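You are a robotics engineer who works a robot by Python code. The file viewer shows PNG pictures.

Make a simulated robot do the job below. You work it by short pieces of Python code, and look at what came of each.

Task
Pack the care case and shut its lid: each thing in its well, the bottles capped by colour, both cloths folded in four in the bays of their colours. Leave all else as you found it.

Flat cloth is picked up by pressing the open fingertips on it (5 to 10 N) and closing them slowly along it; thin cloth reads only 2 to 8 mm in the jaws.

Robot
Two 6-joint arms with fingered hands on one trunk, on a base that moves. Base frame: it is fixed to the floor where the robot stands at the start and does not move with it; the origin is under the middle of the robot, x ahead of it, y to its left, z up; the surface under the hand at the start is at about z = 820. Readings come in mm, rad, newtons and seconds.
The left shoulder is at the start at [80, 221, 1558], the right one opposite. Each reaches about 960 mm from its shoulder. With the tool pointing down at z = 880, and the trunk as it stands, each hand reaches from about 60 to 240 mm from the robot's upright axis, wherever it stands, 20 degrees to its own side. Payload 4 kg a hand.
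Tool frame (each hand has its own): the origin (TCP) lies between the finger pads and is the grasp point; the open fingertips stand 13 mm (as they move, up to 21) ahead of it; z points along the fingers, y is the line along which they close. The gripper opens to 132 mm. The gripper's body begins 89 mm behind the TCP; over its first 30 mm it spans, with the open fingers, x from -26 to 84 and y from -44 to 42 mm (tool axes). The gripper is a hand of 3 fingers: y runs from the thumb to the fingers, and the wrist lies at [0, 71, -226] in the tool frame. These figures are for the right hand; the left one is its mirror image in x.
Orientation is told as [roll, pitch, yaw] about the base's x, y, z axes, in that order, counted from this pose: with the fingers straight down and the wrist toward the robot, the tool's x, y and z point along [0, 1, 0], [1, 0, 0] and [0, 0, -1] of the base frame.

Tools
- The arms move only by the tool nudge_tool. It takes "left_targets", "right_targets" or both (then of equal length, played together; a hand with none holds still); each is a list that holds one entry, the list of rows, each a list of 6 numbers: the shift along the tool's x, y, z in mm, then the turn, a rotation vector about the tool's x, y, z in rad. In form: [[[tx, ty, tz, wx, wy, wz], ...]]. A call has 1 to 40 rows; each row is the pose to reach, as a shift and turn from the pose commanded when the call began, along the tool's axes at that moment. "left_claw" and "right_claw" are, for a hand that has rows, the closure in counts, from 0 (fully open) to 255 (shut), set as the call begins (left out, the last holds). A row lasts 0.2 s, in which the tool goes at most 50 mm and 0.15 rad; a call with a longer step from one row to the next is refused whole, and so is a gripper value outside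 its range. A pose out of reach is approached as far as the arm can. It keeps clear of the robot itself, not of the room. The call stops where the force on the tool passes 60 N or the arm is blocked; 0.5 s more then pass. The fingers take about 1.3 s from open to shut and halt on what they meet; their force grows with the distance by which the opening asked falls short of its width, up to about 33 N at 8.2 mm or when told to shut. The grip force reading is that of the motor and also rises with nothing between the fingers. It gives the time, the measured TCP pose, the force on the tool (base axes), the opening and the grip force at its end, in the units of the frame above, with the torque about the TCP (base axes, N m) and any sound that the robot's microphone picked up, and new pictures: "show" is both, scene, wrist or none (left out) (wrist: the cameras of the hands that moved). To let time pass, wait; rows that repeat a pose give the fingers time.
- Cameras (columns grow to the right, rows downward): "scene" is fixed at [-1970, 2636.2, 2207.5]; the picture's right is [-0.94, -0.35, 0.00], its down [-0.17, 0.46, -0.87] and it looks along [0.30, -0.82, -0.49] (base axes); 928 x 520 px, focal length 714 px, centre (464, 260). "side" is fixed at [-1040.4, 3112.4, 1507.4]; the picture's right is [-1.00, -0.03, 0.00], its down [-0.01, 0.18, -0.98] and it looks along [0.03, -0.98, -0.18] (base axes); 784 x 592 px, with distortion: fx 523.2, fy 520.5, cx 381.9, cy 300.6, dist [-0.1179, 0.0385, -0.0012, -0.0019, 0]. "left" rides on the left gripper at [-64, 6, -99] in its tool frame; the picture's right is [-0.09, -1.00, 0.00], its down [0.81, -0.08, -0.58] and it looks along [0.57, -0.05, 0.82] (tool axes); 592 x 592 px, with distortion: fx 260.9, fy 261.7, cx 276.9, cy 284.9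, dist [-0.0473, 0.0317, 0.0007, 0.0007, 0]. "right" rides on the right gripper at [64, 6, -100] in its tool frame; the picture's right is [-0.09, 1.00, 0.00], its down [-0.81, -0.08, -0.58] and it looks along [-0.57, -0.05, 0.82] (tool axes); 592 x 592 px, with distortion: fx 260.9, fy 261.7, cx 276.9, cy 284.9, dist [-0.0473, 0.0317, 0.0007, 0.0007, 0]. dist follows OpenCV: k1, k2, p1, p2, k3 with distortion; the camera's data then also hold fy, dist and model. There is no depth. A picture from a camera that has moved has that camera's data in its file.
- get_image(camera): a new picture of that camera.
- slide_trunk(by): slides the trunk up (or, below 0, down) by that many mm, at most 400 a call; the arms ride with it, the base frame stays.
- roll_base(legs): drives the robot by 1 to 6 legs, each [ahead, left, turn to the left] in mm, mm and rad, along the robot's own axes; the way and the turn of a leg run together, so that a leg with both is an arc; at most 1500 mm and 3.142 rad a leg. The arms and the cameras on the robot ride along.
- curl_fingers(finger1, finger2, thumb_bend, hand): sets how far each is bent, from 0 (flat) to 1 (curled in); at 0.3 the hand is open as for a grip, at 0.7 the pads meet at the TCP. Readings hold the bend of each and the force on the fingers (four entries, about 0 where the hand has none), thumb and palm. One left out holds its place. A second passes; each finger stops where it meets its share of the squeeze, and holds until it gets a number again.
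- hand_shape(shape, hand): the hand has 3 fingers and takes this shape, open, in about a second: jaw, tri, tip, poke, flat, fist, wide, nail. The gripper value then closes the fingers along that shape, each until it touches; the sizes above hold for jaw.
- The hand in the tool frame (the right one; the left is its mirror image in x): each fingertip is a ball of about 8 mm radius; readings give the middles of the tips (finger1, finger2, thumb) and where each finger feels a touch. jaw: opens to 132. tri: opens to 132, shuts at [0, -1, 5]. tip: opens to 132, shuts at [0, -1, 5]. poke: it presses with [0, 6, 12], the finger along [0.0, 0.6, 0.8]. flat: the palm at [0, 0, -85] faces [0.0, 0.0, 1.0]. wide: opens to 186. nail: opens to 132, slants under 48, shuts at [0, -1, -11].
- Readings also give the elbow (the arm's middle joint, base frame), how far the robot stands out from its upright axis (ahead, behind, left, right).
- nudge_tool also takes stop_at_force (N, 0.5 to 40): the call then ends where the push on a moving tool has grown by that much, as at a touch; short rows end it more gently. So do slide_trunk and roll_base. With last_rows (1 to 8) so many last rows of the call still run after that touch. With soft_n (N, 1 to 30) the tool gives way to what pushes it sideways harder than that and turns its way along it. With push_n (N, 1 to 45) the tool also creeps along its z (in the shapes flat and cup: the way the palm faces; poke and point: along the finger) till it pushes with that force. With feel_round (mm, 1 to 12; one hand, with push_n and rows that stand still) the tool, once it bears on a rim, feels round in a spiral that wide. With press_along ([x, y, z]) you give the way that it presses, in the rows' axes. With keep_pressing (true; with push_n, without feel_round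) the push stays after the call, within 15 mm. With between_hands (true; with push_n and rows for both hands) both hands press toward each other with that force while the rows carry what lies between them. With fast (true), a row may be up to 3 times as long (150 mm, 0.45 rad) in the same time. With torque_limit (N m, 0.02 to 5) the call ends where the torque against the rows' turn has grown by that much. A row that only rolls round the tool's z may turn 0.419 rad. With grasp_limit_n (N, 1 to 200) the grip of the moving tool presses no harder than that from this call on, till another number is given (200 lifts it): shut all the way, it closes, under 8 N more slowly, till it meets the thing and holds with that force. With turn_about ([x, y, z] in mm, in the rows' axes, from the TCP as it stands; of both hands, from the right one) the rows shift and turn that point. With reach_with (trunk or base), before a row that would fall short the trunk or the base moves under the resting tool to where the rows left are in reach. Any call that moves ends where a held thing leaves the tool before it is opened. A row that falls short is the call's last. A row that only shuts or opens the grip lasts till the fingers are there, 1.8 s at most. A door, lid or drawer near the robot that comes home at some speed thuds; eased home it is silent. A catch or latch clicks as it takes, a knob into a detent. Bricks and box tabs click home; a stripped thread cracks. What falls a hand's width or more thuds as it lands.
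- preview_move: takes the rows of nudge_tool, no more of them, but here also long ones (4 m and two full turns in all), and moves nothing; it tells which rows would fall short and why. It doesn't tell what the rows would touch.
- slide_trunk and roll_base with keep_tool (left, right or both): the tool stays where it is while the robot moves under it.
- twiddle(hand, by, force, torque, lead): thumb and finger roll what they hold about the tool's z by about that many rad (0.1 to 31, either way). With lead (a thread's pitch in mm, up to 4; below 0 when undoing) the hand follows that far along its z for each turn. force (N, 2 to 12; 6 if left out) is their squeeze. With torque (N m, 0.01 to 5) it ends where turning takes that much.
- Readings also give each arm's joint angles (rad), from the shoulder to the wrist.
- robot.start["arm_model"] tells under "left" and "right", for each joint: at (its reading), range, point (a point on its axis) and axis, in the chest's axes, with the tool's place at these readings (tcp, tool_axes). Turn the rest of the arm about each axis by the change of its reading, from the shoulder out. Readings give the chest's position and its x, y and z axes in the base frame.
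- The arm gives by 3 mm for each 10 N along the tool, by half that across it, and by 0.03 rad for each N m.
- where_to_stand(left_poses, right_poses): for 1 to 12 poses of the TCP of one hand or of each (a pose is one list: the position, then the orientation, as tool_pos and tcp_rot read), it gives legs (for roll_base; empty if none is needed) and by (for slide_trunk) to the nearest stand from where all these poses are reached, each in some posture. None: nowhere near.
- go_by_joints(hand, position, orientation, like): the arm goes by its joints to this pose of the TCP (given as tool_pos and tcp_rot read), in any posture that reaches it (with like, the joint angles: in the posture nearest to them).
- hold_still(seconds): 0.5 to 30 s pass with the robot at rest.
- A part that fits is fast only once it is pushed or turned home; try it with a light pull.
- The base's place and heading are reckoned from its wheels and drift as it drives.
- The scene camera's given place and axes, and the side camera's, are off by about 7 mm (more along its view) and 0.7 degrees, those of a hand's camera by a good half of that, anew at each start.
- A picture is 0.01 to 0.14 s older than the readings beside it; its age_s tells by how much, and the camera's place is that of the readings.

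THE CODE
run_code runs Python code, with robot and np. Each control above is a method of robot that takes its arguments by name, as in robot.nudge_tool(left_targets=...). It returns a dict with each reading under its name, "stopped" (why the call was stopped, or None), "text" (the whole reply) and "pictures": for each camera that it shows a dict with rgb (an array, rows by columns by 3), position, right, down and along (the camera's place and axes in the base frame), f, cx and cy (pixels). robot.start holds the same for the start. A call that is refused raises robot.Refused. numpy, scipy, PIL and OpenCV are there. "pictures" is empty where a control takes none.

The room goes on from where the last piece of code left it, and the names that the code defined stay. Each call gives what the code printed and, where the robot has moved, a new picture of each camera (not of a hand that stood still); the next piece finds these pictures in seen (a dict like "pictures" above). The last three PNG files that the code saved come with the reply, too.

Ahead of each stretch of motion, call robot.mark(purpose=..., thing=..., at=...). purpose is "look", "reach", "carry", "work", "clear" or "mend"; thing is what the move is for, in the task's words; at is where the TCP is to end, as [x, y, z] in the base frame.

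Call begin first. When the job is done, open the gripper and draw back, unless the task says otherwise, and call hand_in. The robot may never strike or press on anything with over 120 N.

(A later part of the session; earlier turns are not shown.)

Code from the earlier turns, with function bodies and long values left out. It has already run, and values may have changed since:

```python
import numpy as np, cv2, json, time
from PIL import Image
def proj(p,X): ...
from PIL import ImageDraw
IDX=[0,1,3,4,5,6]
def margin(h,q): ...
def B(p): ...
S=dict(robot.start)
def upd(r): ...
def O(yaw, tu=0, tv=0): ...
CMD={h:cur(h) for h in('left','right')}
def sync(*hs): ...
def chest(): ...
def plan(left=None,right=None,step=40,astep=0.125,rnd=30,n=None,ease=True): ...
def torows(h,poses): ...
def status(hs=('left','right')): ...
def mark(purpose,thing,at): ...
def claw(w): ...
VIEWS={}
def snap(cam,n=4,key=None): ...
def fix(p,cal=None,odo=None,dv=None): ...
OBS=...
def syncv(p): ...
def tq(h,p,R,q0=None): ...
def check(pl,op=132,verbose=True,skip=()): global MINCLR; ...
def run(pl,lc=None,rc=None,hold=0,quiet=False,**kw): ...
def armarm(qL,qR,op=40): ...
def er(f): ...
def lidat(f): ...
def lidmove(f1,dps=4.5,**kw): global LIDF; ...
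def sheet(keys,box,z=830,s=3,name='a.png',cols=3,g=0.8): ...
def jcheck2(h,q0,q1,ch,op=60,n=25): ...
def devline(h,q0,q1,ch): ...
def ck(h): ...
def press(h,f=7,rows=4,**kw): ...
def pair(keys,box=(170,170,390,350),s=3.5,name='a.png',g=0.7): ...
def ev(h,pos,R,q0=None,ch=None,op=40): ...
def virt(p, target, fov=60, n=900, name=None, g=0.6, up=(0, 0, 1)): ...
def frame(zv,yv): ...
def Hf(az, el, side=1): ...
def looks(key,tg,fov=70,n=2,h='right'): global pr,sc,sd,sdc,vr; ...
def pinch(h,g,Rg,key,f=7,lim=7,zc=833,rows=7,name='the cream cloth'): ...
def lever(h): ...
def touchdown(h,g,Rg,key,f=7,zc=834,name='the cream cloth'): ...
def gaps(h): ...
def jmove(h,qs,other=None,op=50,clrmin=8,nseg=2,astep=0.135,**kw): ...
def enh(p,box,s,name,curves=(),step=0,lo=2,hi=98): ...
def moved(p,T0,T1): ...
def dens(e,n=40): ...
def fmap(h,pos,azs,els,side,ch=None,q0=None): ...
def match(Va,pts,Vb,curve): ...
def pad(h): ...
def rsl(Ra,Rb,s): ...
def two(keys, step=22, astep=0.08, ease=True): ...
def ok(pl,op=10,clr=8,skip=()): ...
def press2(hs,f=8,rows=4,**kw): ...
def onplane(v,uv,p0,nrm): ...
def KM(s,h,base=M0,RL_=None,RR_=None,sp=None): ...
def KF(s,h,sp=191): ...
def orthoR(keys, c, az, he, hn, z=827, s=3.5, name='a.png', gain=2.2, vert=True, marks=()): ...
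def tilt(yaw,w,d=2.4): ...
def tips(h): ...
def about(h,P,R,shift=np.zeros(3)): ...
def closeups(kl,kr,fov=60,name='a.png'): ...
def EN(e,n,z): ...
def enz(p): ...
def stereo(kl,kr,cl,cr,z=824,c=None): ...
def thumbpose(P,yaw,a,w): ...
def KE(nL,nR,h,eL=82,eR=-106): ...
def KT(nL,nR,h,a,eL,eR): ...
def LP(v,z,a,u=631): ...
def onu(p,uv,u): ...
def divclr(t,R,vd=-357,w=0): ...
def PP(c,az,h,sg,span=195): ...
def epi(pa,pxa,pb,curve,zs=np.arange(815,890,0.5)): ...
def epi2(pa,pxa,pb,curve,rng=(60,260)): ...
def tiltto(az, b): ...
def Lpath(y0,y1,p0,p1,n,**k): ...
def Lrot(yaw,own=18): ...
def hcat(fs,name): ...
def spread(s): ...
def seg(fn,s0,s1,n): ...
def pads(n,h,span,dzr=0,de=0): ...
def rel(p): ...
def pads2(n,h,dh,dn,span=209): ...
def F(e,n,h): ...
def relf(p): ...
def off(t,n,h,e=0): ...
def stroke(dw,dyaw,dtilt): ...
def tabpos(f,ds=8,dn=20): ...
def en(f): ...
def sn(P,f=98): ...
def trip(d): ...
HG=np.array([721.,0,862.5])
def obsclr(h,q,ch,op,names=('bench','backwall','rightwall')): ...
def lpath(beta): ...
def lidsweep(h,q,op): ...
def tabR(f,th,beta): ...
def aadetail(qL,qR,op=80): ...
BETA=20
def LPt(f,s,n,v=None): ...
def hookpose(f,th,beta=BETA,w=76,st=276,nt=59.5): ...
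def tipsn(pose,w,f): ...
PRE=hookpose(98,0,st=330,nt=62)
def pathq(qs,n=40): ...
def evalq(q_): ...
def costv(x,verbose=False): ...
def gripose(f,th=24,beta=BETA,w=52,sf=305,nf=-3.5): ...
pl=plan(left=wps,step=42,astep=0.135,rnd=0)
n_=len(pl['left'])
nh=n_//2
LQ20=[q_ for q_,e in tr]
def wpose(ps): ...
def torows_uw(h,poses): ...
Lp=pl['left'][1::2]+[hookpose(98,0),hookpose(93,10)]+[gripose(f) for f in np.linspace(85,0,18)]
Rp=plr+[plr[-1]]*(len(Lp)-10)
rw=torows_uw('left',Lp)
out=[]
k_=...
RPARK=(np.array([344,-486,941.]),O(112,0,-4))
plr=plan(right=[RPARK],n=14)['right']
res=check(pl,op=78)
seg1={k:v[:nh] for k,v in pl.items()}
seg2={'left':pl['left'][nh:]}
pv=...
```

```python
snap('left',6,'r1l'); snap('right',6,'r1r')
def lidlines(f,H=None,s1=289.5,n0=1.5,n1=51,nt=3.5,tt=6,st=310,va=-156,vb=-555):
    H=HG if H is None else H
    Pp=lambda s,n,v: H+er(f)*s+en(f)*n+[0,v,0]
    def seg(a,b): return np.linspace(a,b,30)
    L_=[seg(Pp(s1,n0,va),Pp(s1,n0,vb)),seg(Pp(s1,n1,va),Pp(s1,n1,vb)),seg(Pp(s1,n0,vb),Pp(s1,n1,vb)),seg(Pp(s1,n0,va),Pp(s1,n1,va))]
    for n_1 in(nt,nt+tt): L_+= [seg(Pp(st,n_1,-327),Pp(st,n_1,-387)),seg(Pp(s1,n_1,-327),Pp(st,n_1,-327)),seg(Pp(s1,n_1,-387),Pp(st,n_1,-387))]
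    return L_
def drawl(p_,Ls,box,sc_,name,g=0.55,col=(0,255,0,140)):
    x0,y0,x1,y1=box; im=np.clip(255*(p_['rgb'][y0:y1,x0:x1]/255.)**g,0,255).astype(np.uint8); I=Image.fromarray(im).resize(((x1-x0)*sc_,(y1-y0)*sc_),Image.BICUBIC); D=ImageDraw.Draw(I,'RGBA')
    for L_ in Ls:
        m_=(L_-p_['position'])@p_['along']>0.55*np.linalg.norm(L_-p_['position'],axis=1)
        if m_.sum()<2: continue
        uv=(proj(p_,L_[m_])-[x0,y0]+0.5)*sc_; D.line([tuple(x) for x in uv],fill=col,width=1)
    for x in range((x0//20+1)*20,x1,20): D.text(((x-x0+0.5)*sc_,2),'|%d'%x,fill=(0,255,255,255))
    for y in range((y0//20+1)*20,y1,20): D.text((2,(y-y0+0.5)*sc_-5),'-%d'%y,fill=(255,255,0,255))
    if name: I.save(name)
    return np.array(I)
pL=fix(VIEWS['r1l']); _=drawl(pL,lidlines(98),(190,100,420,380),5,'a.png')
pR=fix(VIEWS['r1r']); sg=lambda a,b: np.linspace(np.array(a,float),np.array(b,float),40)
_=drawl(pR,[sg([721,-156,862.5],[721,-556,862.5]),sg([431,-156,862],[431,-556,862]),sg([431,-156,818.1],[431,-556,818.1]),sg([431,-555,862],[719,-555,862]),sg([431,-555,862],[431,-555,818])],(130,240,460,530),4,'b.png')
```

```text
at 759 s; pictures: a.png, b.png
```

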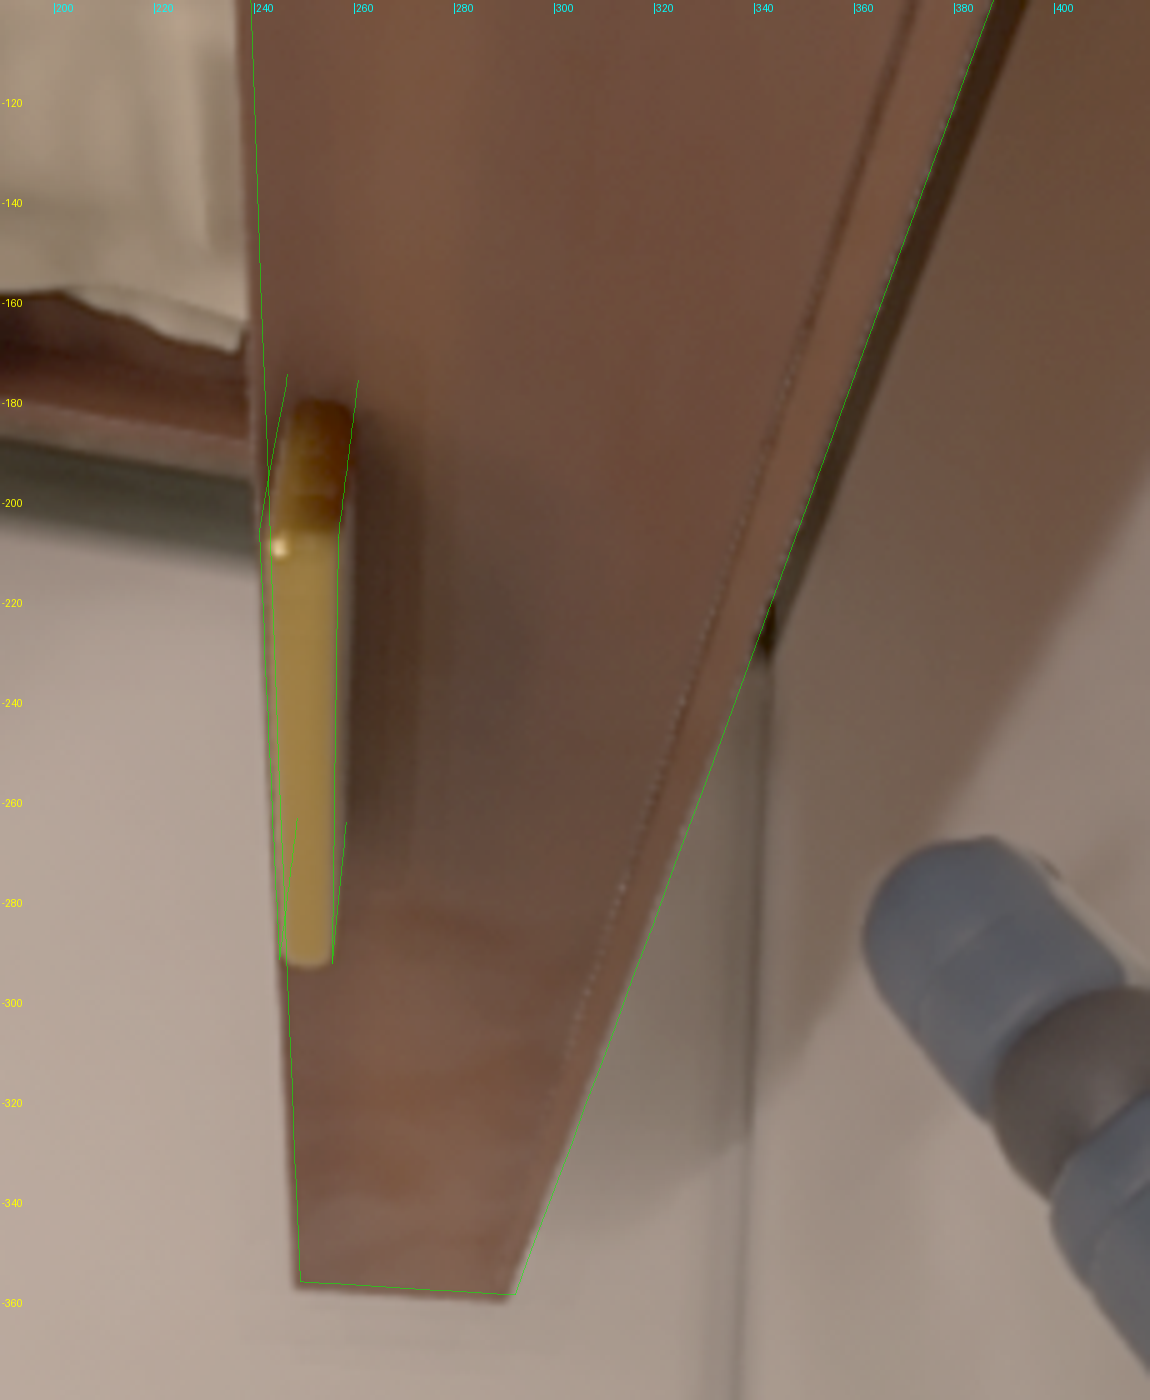

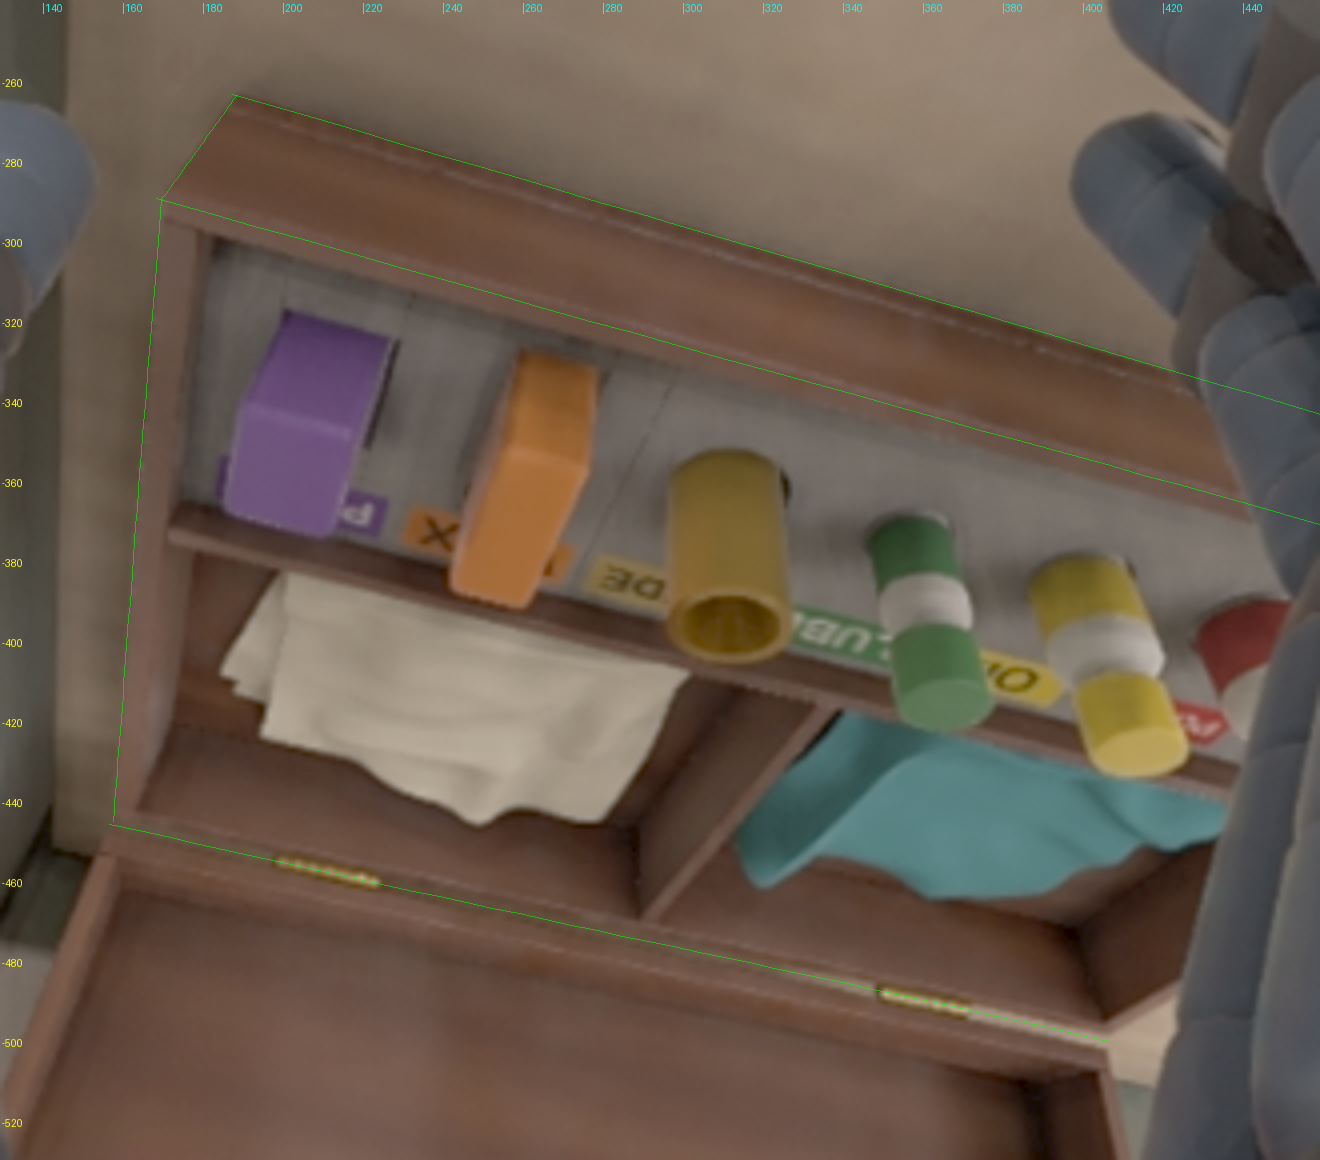

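```python
syncv(VIEWS['r1l']); sync('right')
LIDOPEN_={k:OBS.pop(k) for k in('lid1','lid2','lid3')}
def gripose(f,th=24,beta=BETA,w=51,sf=305.5,nf=-4):
    R_=tabR(f,th,beta); return LPt(f,sf,nf)-R_@np.array([0,w/2+8,5.]),R_
wp=[hookpose(98,0,w=78,st=280,nt=62),hookpose(93.5,10,w=78,st=276,nt=58.5),gripose(86.5)]
plh=plan(left=wp,step=16,astep=0.06,rnd=8)
arc=[gripose(f) for f in np.linspace(82,0,20)]
pv=robot.preview_move(left_targets=[torows('left',plh['left']+arc)]); print(len(plh['left']),pv['text'].split('fingertips')[0])
res=check({'left':plh['left']+arc},op=70,skip=('case','bottles')); print(MINCLR)
if 'short' not in pv['text'] and MINCLR>8:
    mark('work','the lid',wp[-1][0])
    r=run(plh)
    snap('left',4,'r2l'); pL=fix(VIEWS['r2l']); print(tipsn(pL['tcpc'],77,89))
    _=drawl(pL,lidlines(89,s1=290.3,n0=0.4,n1=50.3,nt=4),(120,100,440,380),4,'a.png')
```

```text
9 every row is in reach
left 
left 29 rows; ikerr 0.000 margin 0.23 dq 0.18 qend [-1.63 -0.03  1.21 -1.94 -1.43 -1.11] {'bench': (22, 'fing', 28), 'backwall': (28, 'body', 0)}
 arm-arm (14, 'wrist', 'wrist', 21)
14
left pos [ 730.6 -353.7 1162.7] rpy [ 21.3 -19.  171.8] F [1.1 0.8 0.1] M [0.03 0.   0.01] w 78.5 gf 0.1 dcmd [-0.8  1.4  2. ]
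[[306.5, -30.2, -338.9], [314.7, -30.4, -361.4], [279.7, 56.6, -362.4]]
at 762 s; pictures: scene, left, side, a.png
```

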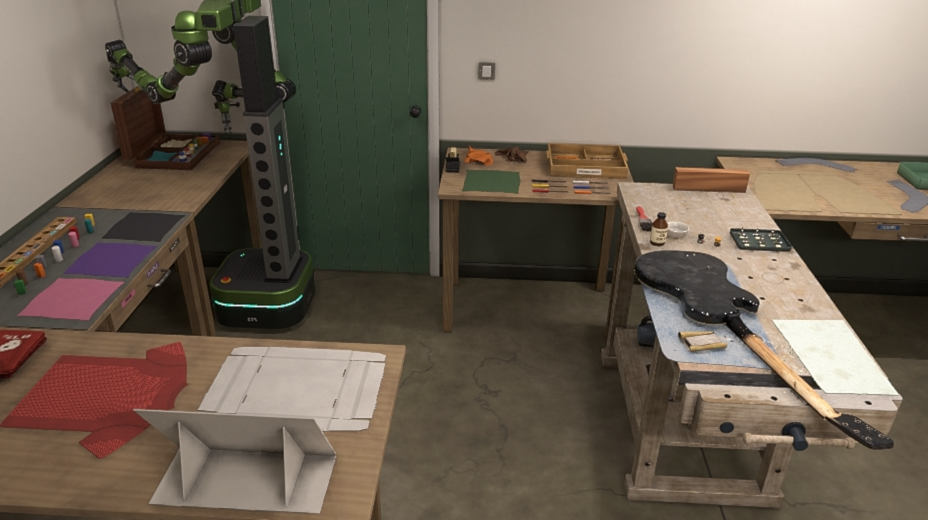

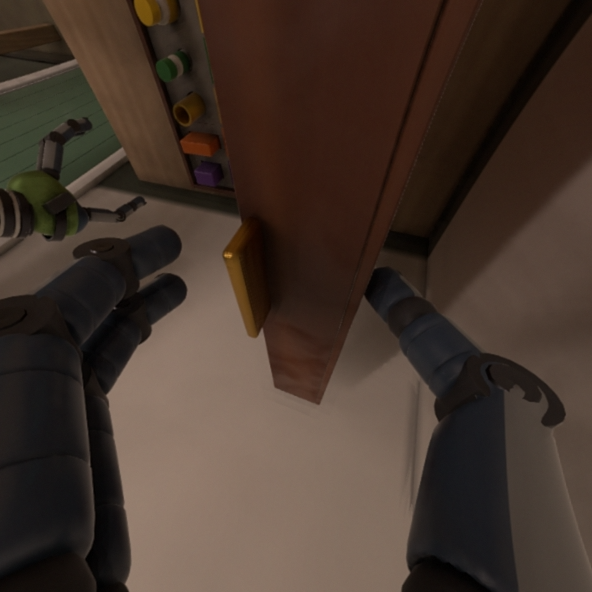

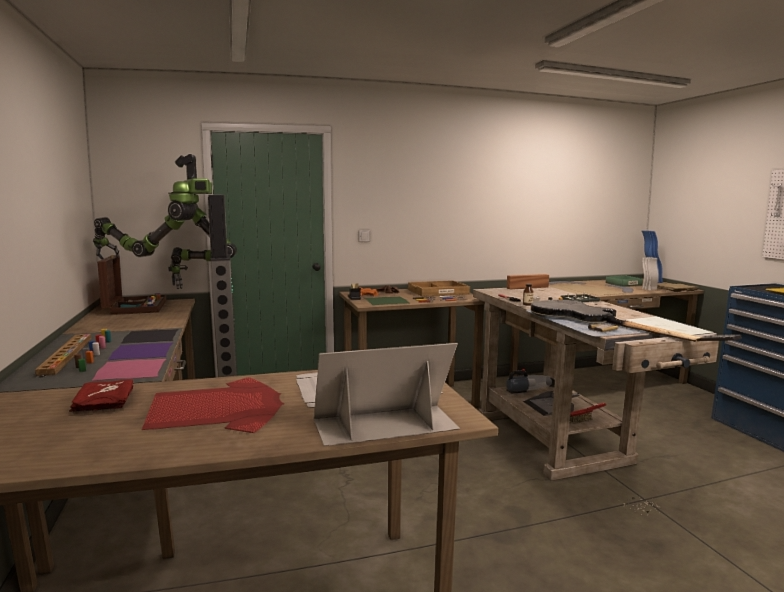

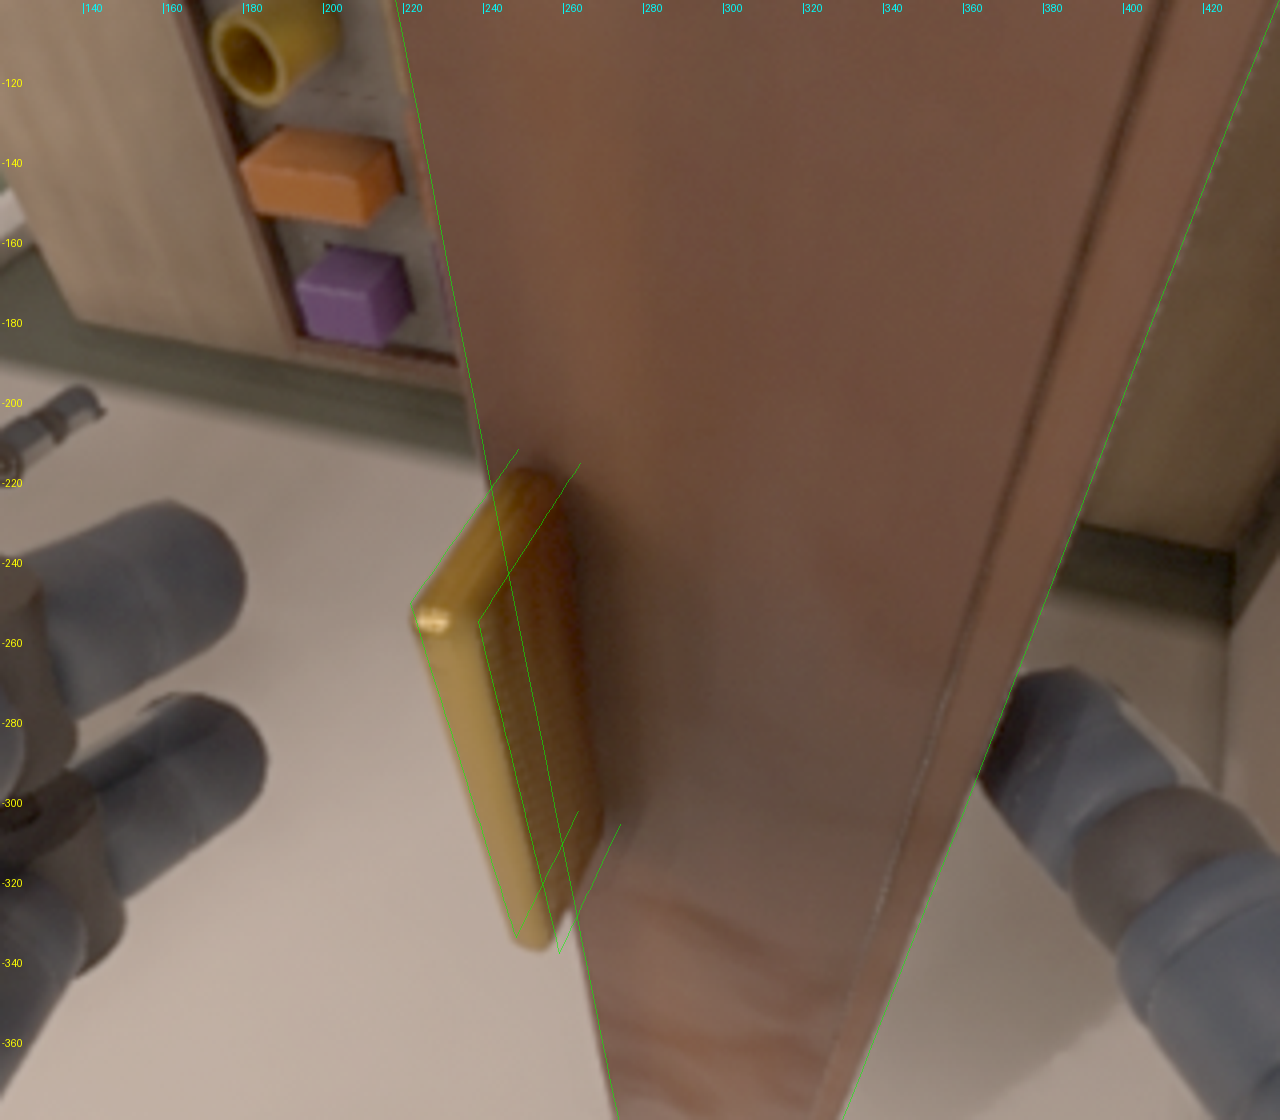

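```python
syncv(VIEWS['r2l'])
def gripose(f,th=24,beta=BETA,w=51,sf=304.8,nf=-4):
    R_=tabR(f,th,beta); return LPt(f,sf,nf)-R_@np.array([0,w/2+8,5.]),R_
g_=gripose(86.5); print((g_[0]-CMD['left'][0]).round(1))
r=run({'left':[g_]*4},lc=claw(0),grasp_limit_n=9); print(S['left_fingertips'],S['left_finger forces'],S.get('left_touch'))
snap('left',4,'r3l'); pL=fix(VIEWS['r3l']); t_,R_=pL['tcpc']; print([sn(t_+R_@np.array(x),86.5).tolist() for x in S['left_fingertips']])
_=drawl(pL,lidlines(86.5,s1=291.5,n0=0.4,n1=50.3,nt=4,st=310.5),(120,100,440,380),4,'a.png')
```

```text
[ 0.9 -0.2 -1.8]
left pos [ 732.7 -355.4 1159.6] rpy [ 21.2 -19.1 171.4] F [-0.5 -0.  -0.7] M [0.01 0.02 0.01] w 62.8 gf 0.0 dcmd [ 1.2 -0.3 -0.4]
[[-11.8, 30.3, 4.9], [12.2, 31.4, 5.3], [-0.4, -48.4, 3.6]] [0.0, 0.0, 0.0, 0.0, 0.0, 0.0] [None, None, [0.1, -40.4, 7.2]]
[[298.9, -0.1, -341.5], [307.2, -1.4, -364.0], [273.8, 72.2, -363.0]]
at 763 s; pictures: scene, left, side, a.png
```

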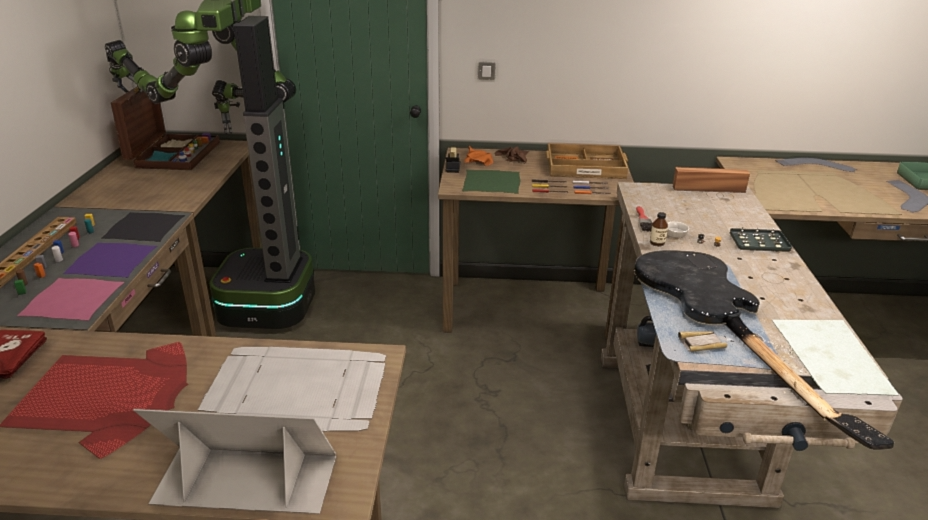

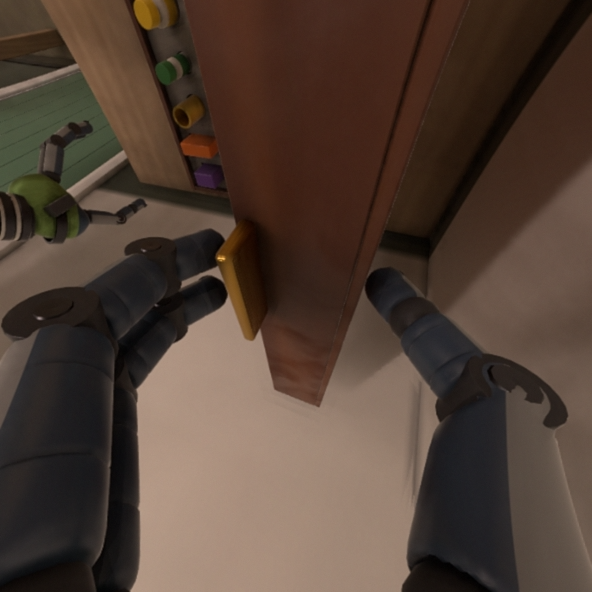

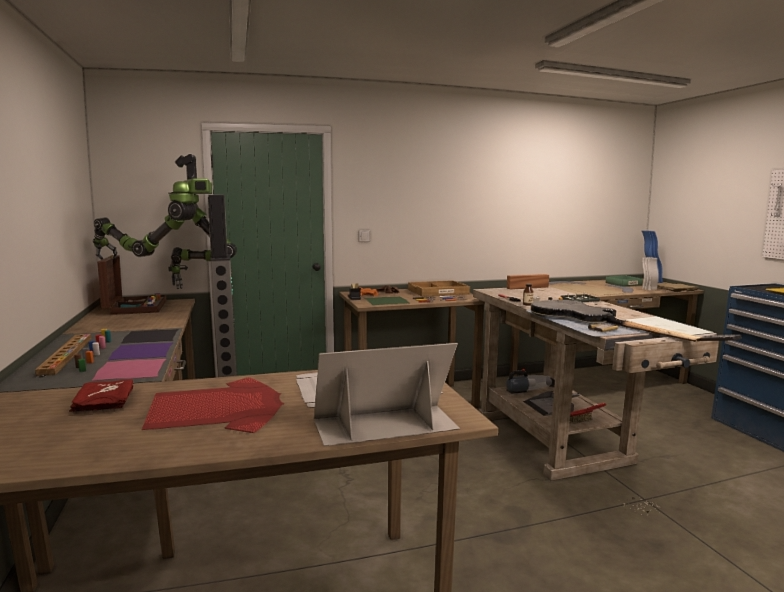

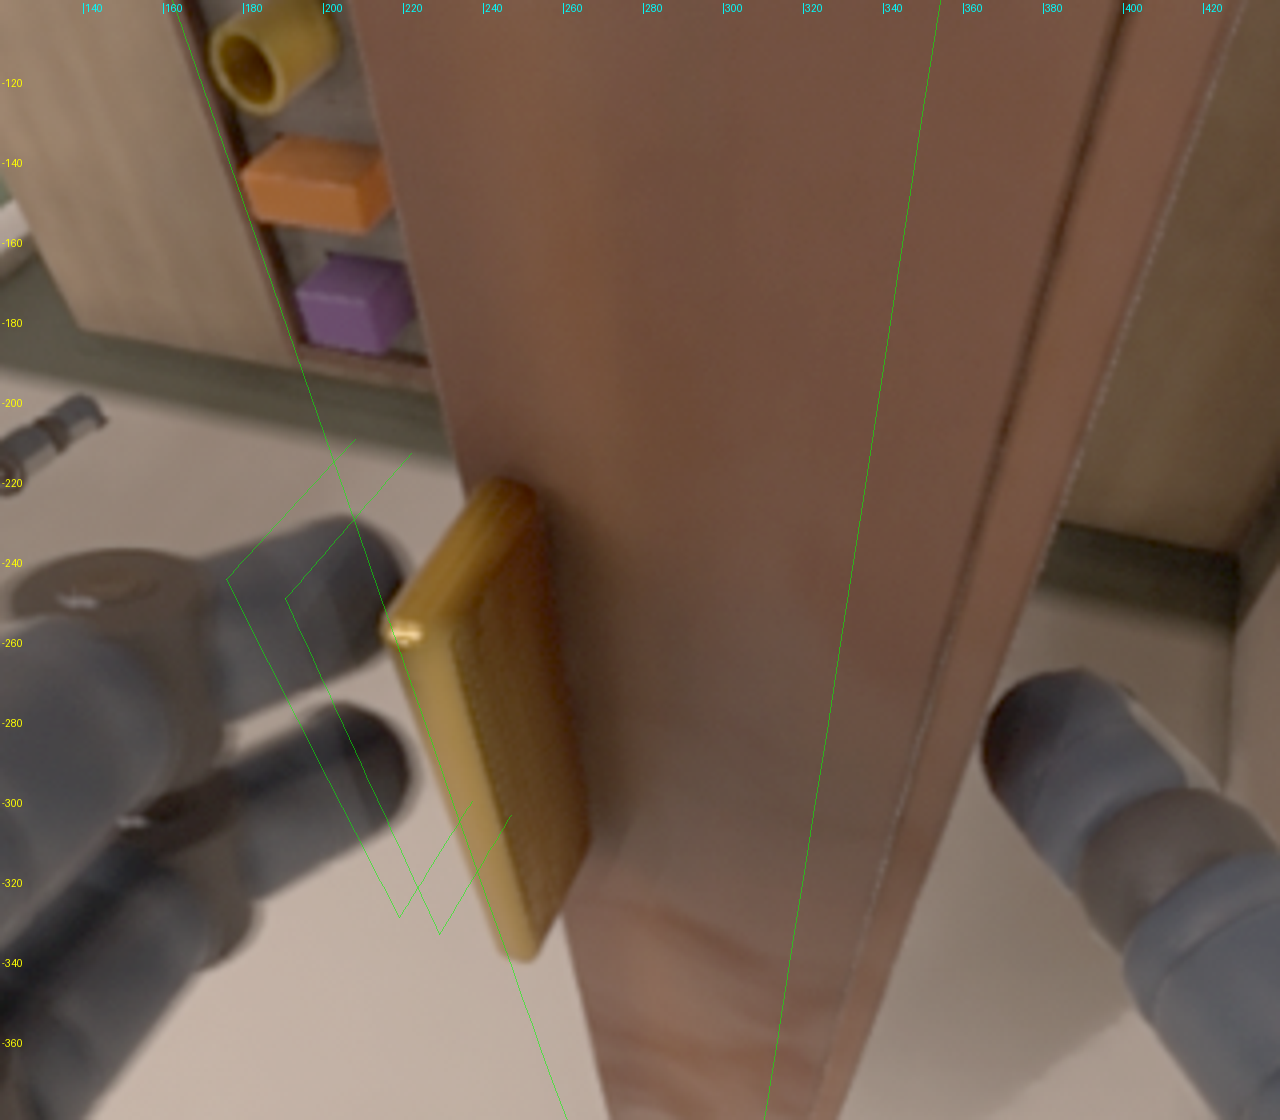

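```python
r=upd(robot.hold_still(seconds=0.5)); status(['left']); print(S['left_fingertips'],S['left_finger forces'],r.get('left_touch'),S['left_bend'])
snap('left',4,'r4l'); pL=fix(VIEWS['r4l']); t_,R_=pL['tcpc']
for f in(88.5,89,89.5): print(f,[sn(t_+R_@np.array(x),f).tolist() for x in S['left_fingertips']])
_=drawl(pL,lidlines(89,s1=291.5,n0=0.4,n1=50.3,nt=4,st=310.5),(120,100,440,380),4,'a.png')
```

```text
left pos [ 732.8 -355.3 1159.8] rpy [ 21.1 -19.  171.4] F [ 0.1 -0.4  0.8] M [ 0.   -0.05 -0.02] w 49.1 gf 8.3 dcmd [ 1.3 -0.2 -0.2]
[[-11.5, 19.9, 5.4], [11.7, 14.8, 5.6], [0.6, -49.8, 3.8]] [0.2, 0.8, 0.0, 0.0, 1.2, 0.1] [None, [11.0, 8.5, 3.7], [0.4, -43.3, 6.6]] [0.63, 0.66, 0.45]
88.5 [[294.9, -1.0, -343.3], [300.8, 3.3, -365.9], [276.1, 64.0, -364.1]]
89 [[294.9, -3.6, -343.3], [300.9, 0.7, -365.9], [276.6, 61.6, -364.1]]
89.5 [[294.8, -6.1, -343.3], [300.9, -1.9, -365.9], [277.2, 59.2, -364.1]]
at 764 s; pictures: scene, left, side, a.png
```

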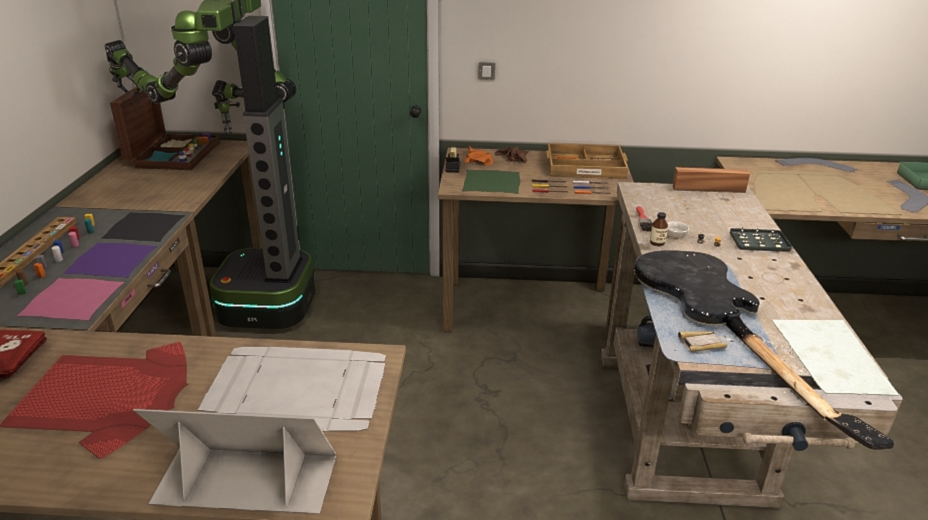

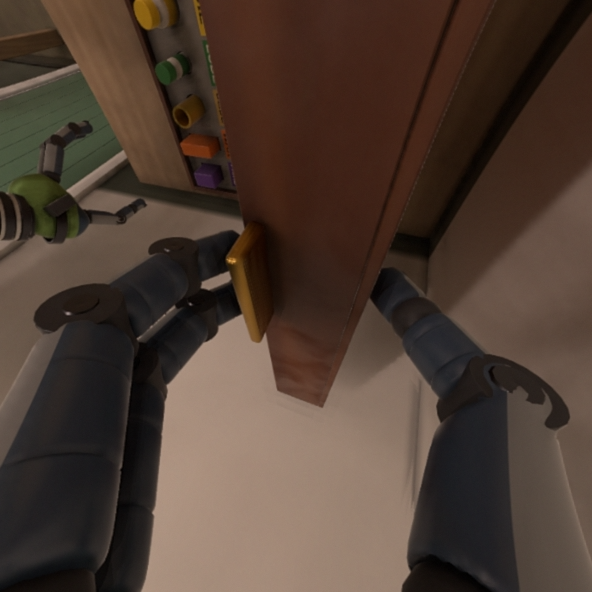

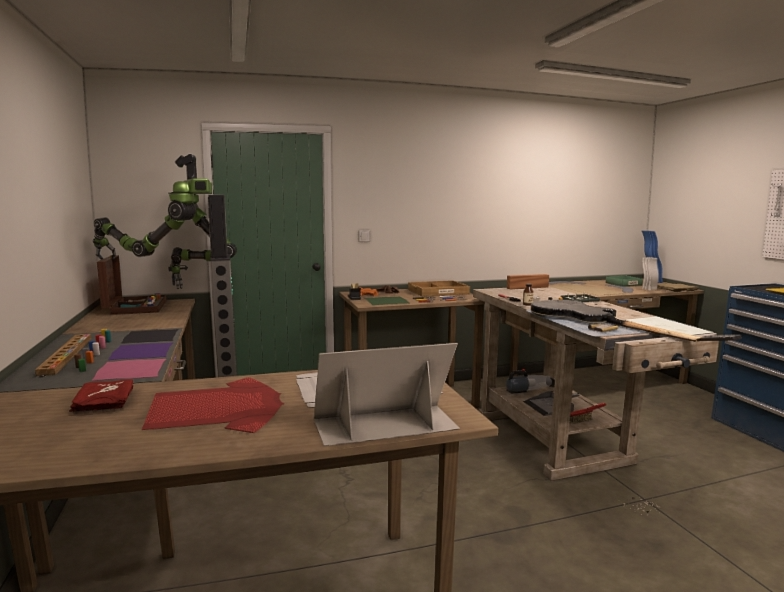

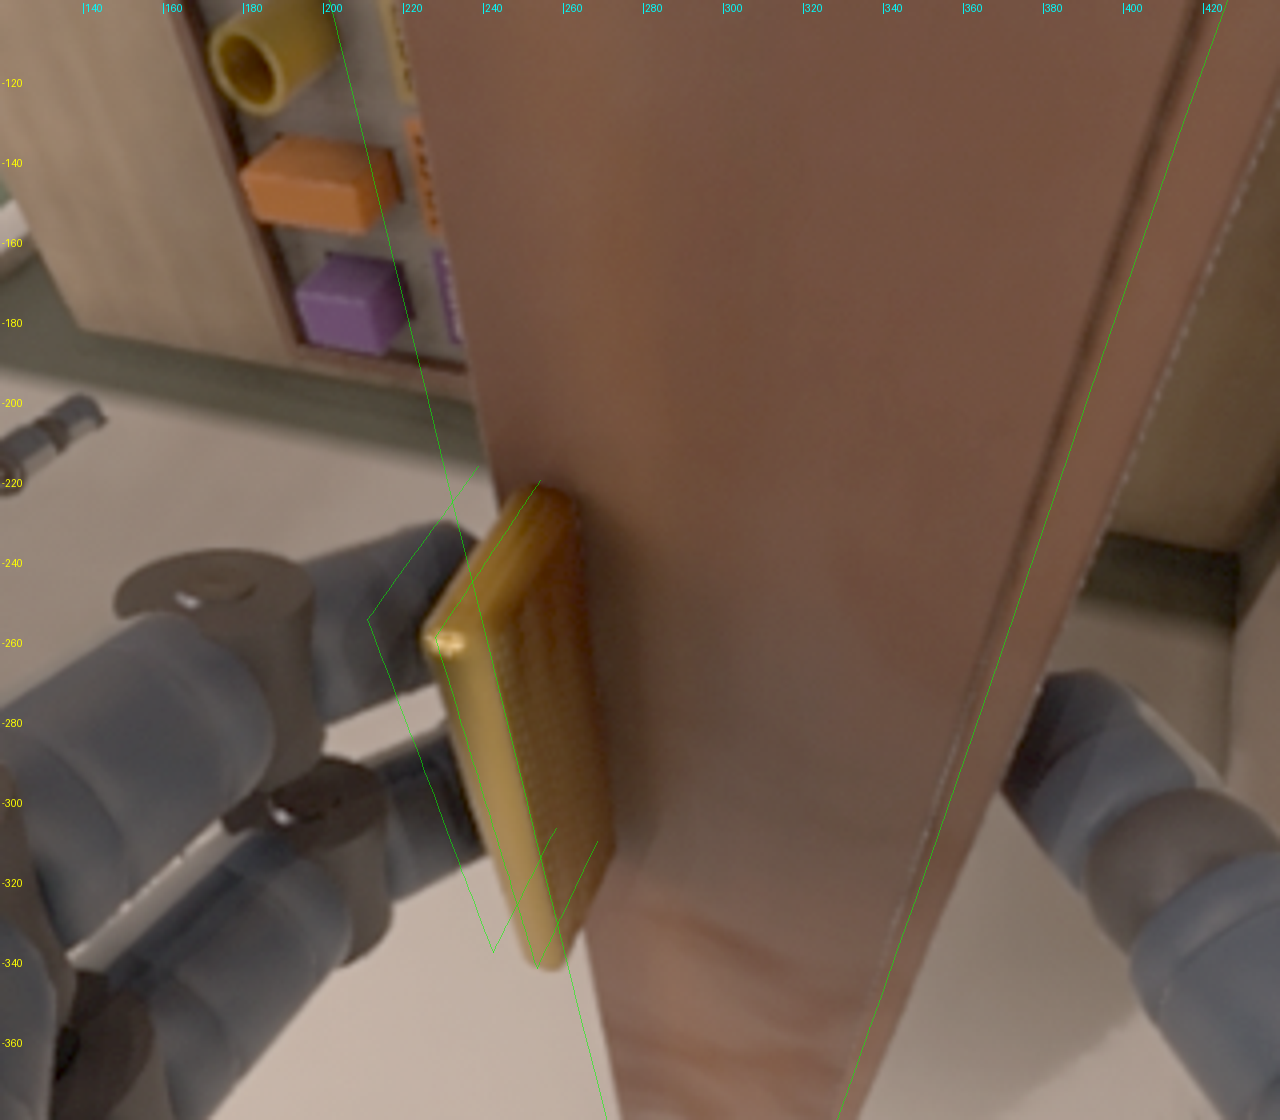

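```python
def fitf(p_,f0,verbose=True):
    # lid angle and radial offset from the two long front edges
    from scipy.ndimage import map_coordinates, gaussian_filter
    G=gaussian_filter(p_['rgb'].astype(float),(0.8,0.8,0)); best=[]
    for f in np.arange(f0-2,f0+2.01,0.1):
        for s1 in np.arange(286,297.1,0.5):
            sc_=0
            for n_1,sg_ in((0.4,-1),(50.3,1)):
                L_=np.linspace(LPt(f,s1,n_1,-400),LPt(f,s1,n_1,-545),15); L_=np.vstack([L_,np.linspace(LPt(f,s1,n_1,-285),LPt(f,s1,n_1,-318),8)])
                uv=proj(p_,L_); a_=[map_coordinates(G[...,c],[uv[:,1],uv[:,0]+0.8],order=1)-map_coordinates(G[...,c],[uv[:,1],uv[:,0]-0.8],order=1) for c in range(3)]
                sc_+=np.minimum(np.linalg.norm(a_,axis=0),25).mean()
            best.append((sc_,f,s1))
    b_=max(best)
    if verbose: print('fit f %.1f s1 %.1f score %.1f'%(b_[1],b_[2],b_[0]))
    return b_[1],b_[2]
f_,s1_=fitf(pL,90)
syncv(VIEWS['r4l']); LIDREF=(CMD['left'][0].copy(),CMD['left'][1].copy(),float(f_)); LIDF=float(f_)
res=check({'left':[lidat(f) for f in np.linspace(LIDF,0,22)]},op=70,skip=('case','bottles')); print(MINCLR)
pv=robot.preview_move(left_targets=[torows('left',[lidat(f) for f in np.linspace(LIDF,0,22)])]); print(pv['text'].split('fingertips')[0])
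if 'short' not in pv['text'] and MINCLR>5 and abs(f_-90)<1:
    mark('work','the lid',lidat(0)[0]); r=lidmove(42)
    print(S['left_fingertips'],r.get('left_touch'))
    snap('left',4,'r5l'); pL=fix(VIEWS['r5l']); t_,R_=pL['tcpc']; f_,s1_=fitf(pL,42)
    print([sn(t_+R_@np.array(x),f_).tolist() for x in S['left_fingertips']])
    _=drawl(pL,lidlines(f_,s1=s1_,n0=0.4,n1=50.3,nt=4,st=s1_+19),(120,100,440,380),4,'a.png')
```

```text
fit f 89.8 s1 291.0 score 36.2
left 22 rows; ikerr 0.000 margin 0.23 dq 0.20 qend [-1.64  0.02  1.05 -2.   -1.49 -1.03] {'bench': (5, 'fing', 21)}
 arm-arm (14, 'wrist', 'wrist', 13)
14
every row is in reach
left 
left pos [ 507.  -354.2 1069.2] rpy [ 14.   28.6 171.1] F [ 2.1  2.3 -0.8] M [-0.05 -0.11  0.05] w 46.3 gf 8.6 dcmd [-1.8  1.1 -1.3]
radial -2.1 normal 0.8 v 2.3 [4.2, 4.6, 0.0, 0.0, 8.3, 0.1]
[[-12.1, 18.5, 6.2], [12.2, 14.4, 6.7], [0.3, -48.5, 4.5]] [[-11.6, 12.0, 6.1], [11.5, 9.0, 3.9], [0.2, -42.1, 6.7]]
fit f 41.5 s1 291.0 score 46.2
[[294.6, -6.0, -343.0], [301.0, -2.8, -366.5], [277.9, 56.9, -363.2]]
at 768 s; pictures: scene, left, side, a.png
```

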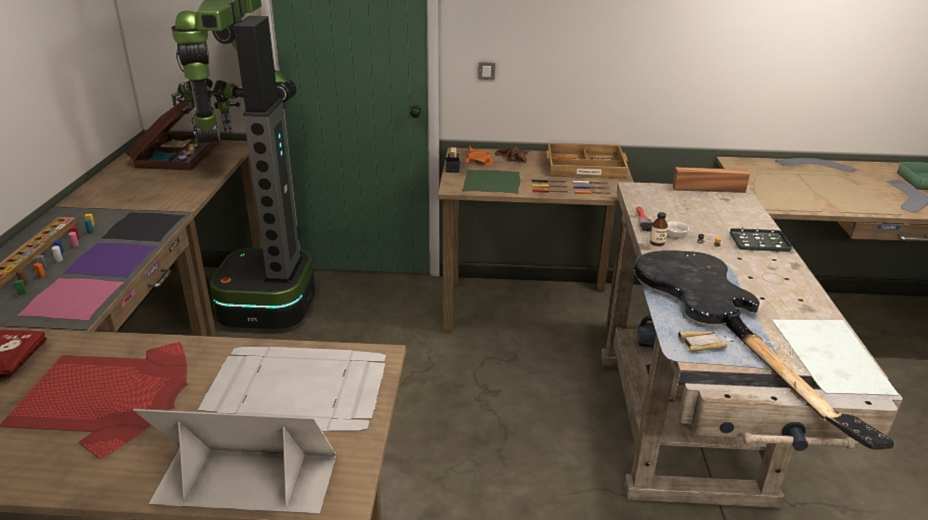

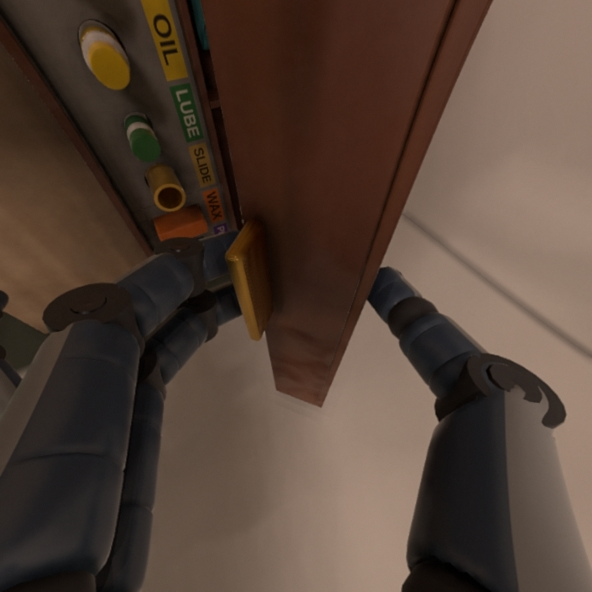

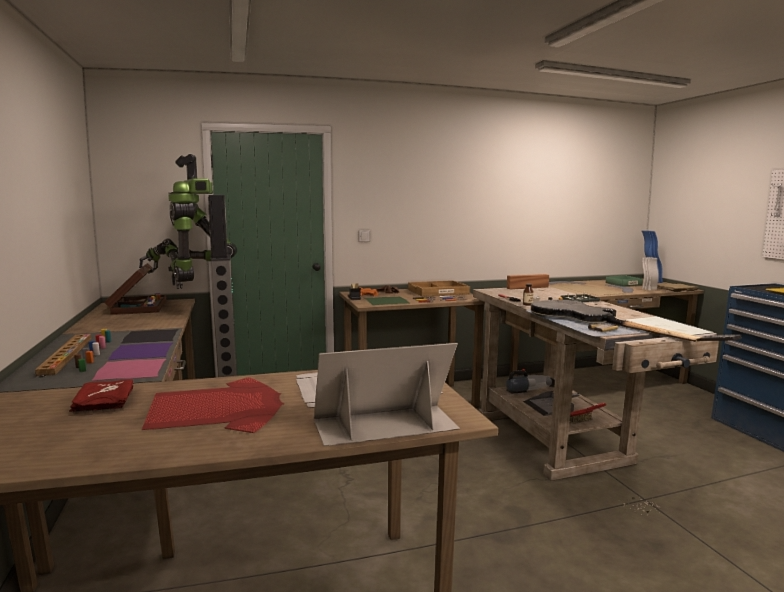

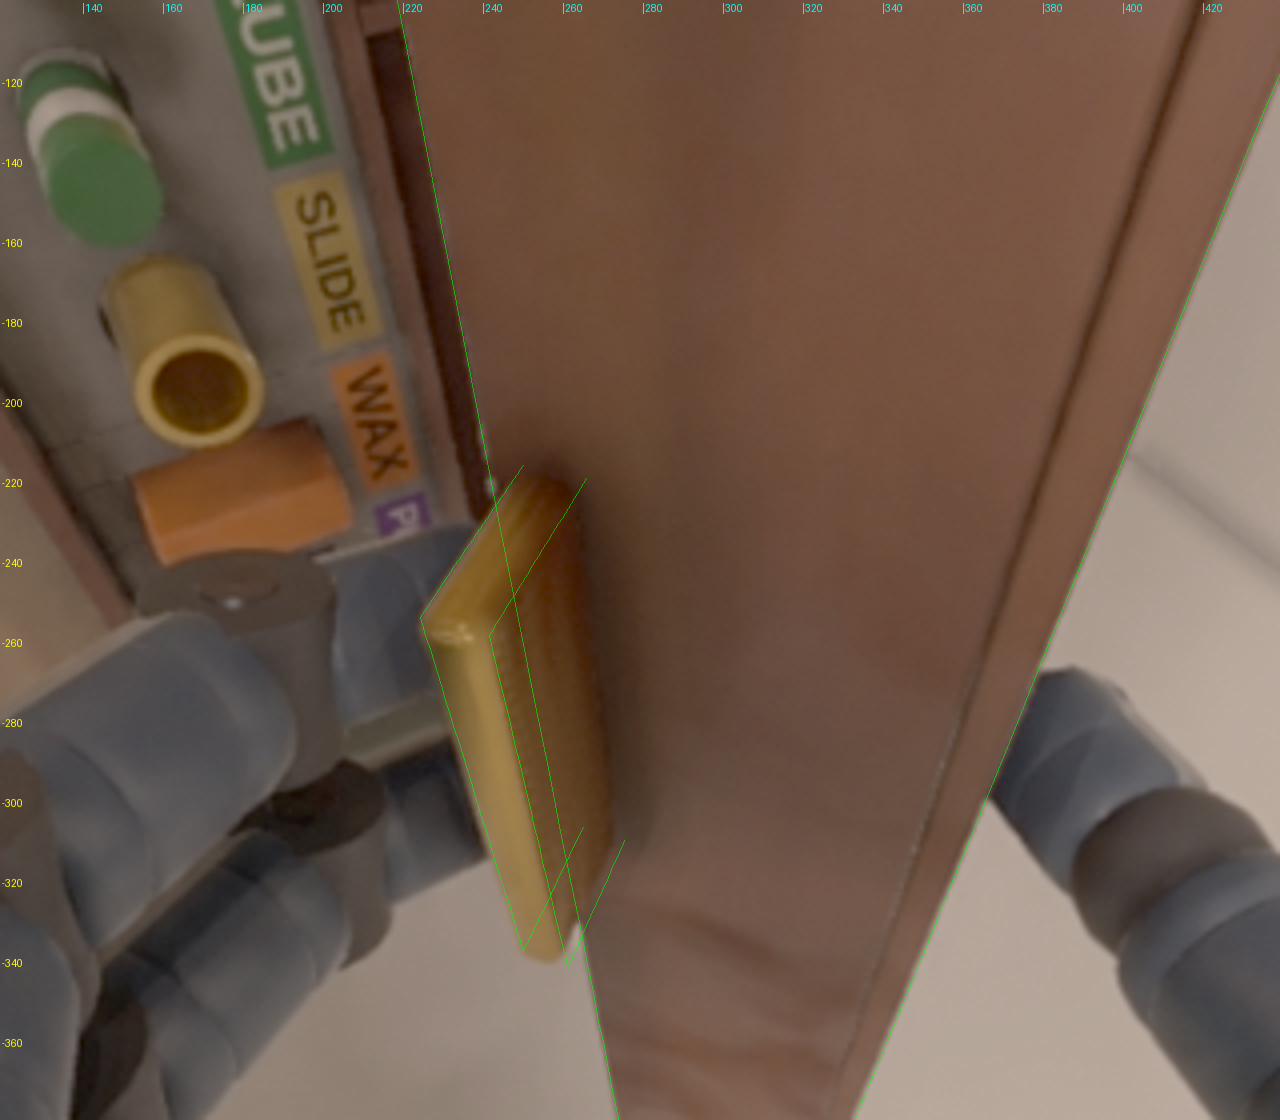

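```python
r=upd(robot.curl_fingers(finger1=0.535,hand='left')); status(['left']); print(S['left_fingertips'],S['left_finger forces'],r.get('left_touch'),S['left_bend'])
snap('left',4,'r6l'); pL=fix(VIEWS['r6l']); t_,R_=pL['tcpc']; f_,s1_=fitf(pL,41.5)
print([sn(t_+R_@np.array(x),f_).tolist() for x in S['left_fingertips']])
```

```text
left pos [ 506.9 -354.4 1068.9] rpy [ 13.8  28.5 170.9] F [1.3 1.3 0.8] M [ 0.01 -0.1   0.  ] w 60.3 gf 5.7 dcmd [-1.8  0.9 -1.6]
[[-12.2, 28.0, 6.1], [11.7, 15.7, 6.5], [0.2, -46.6, 3.8]] [0.0, 6.3, 0.0, 0.0, 5.2, 0.1] [None, [10.8, 11.2, 4.1], [-0.3, -40.1, 7.6]] [0.58, 0.65, 0.47]
fit f 41.2 s1 291.5 score 43.1
[[298.0, -13.1, -341.3], [301.5, -2.2, -365.6], [278.9, 56.9, -362.7]]
at 768 s; pictures: scene, left, side
```

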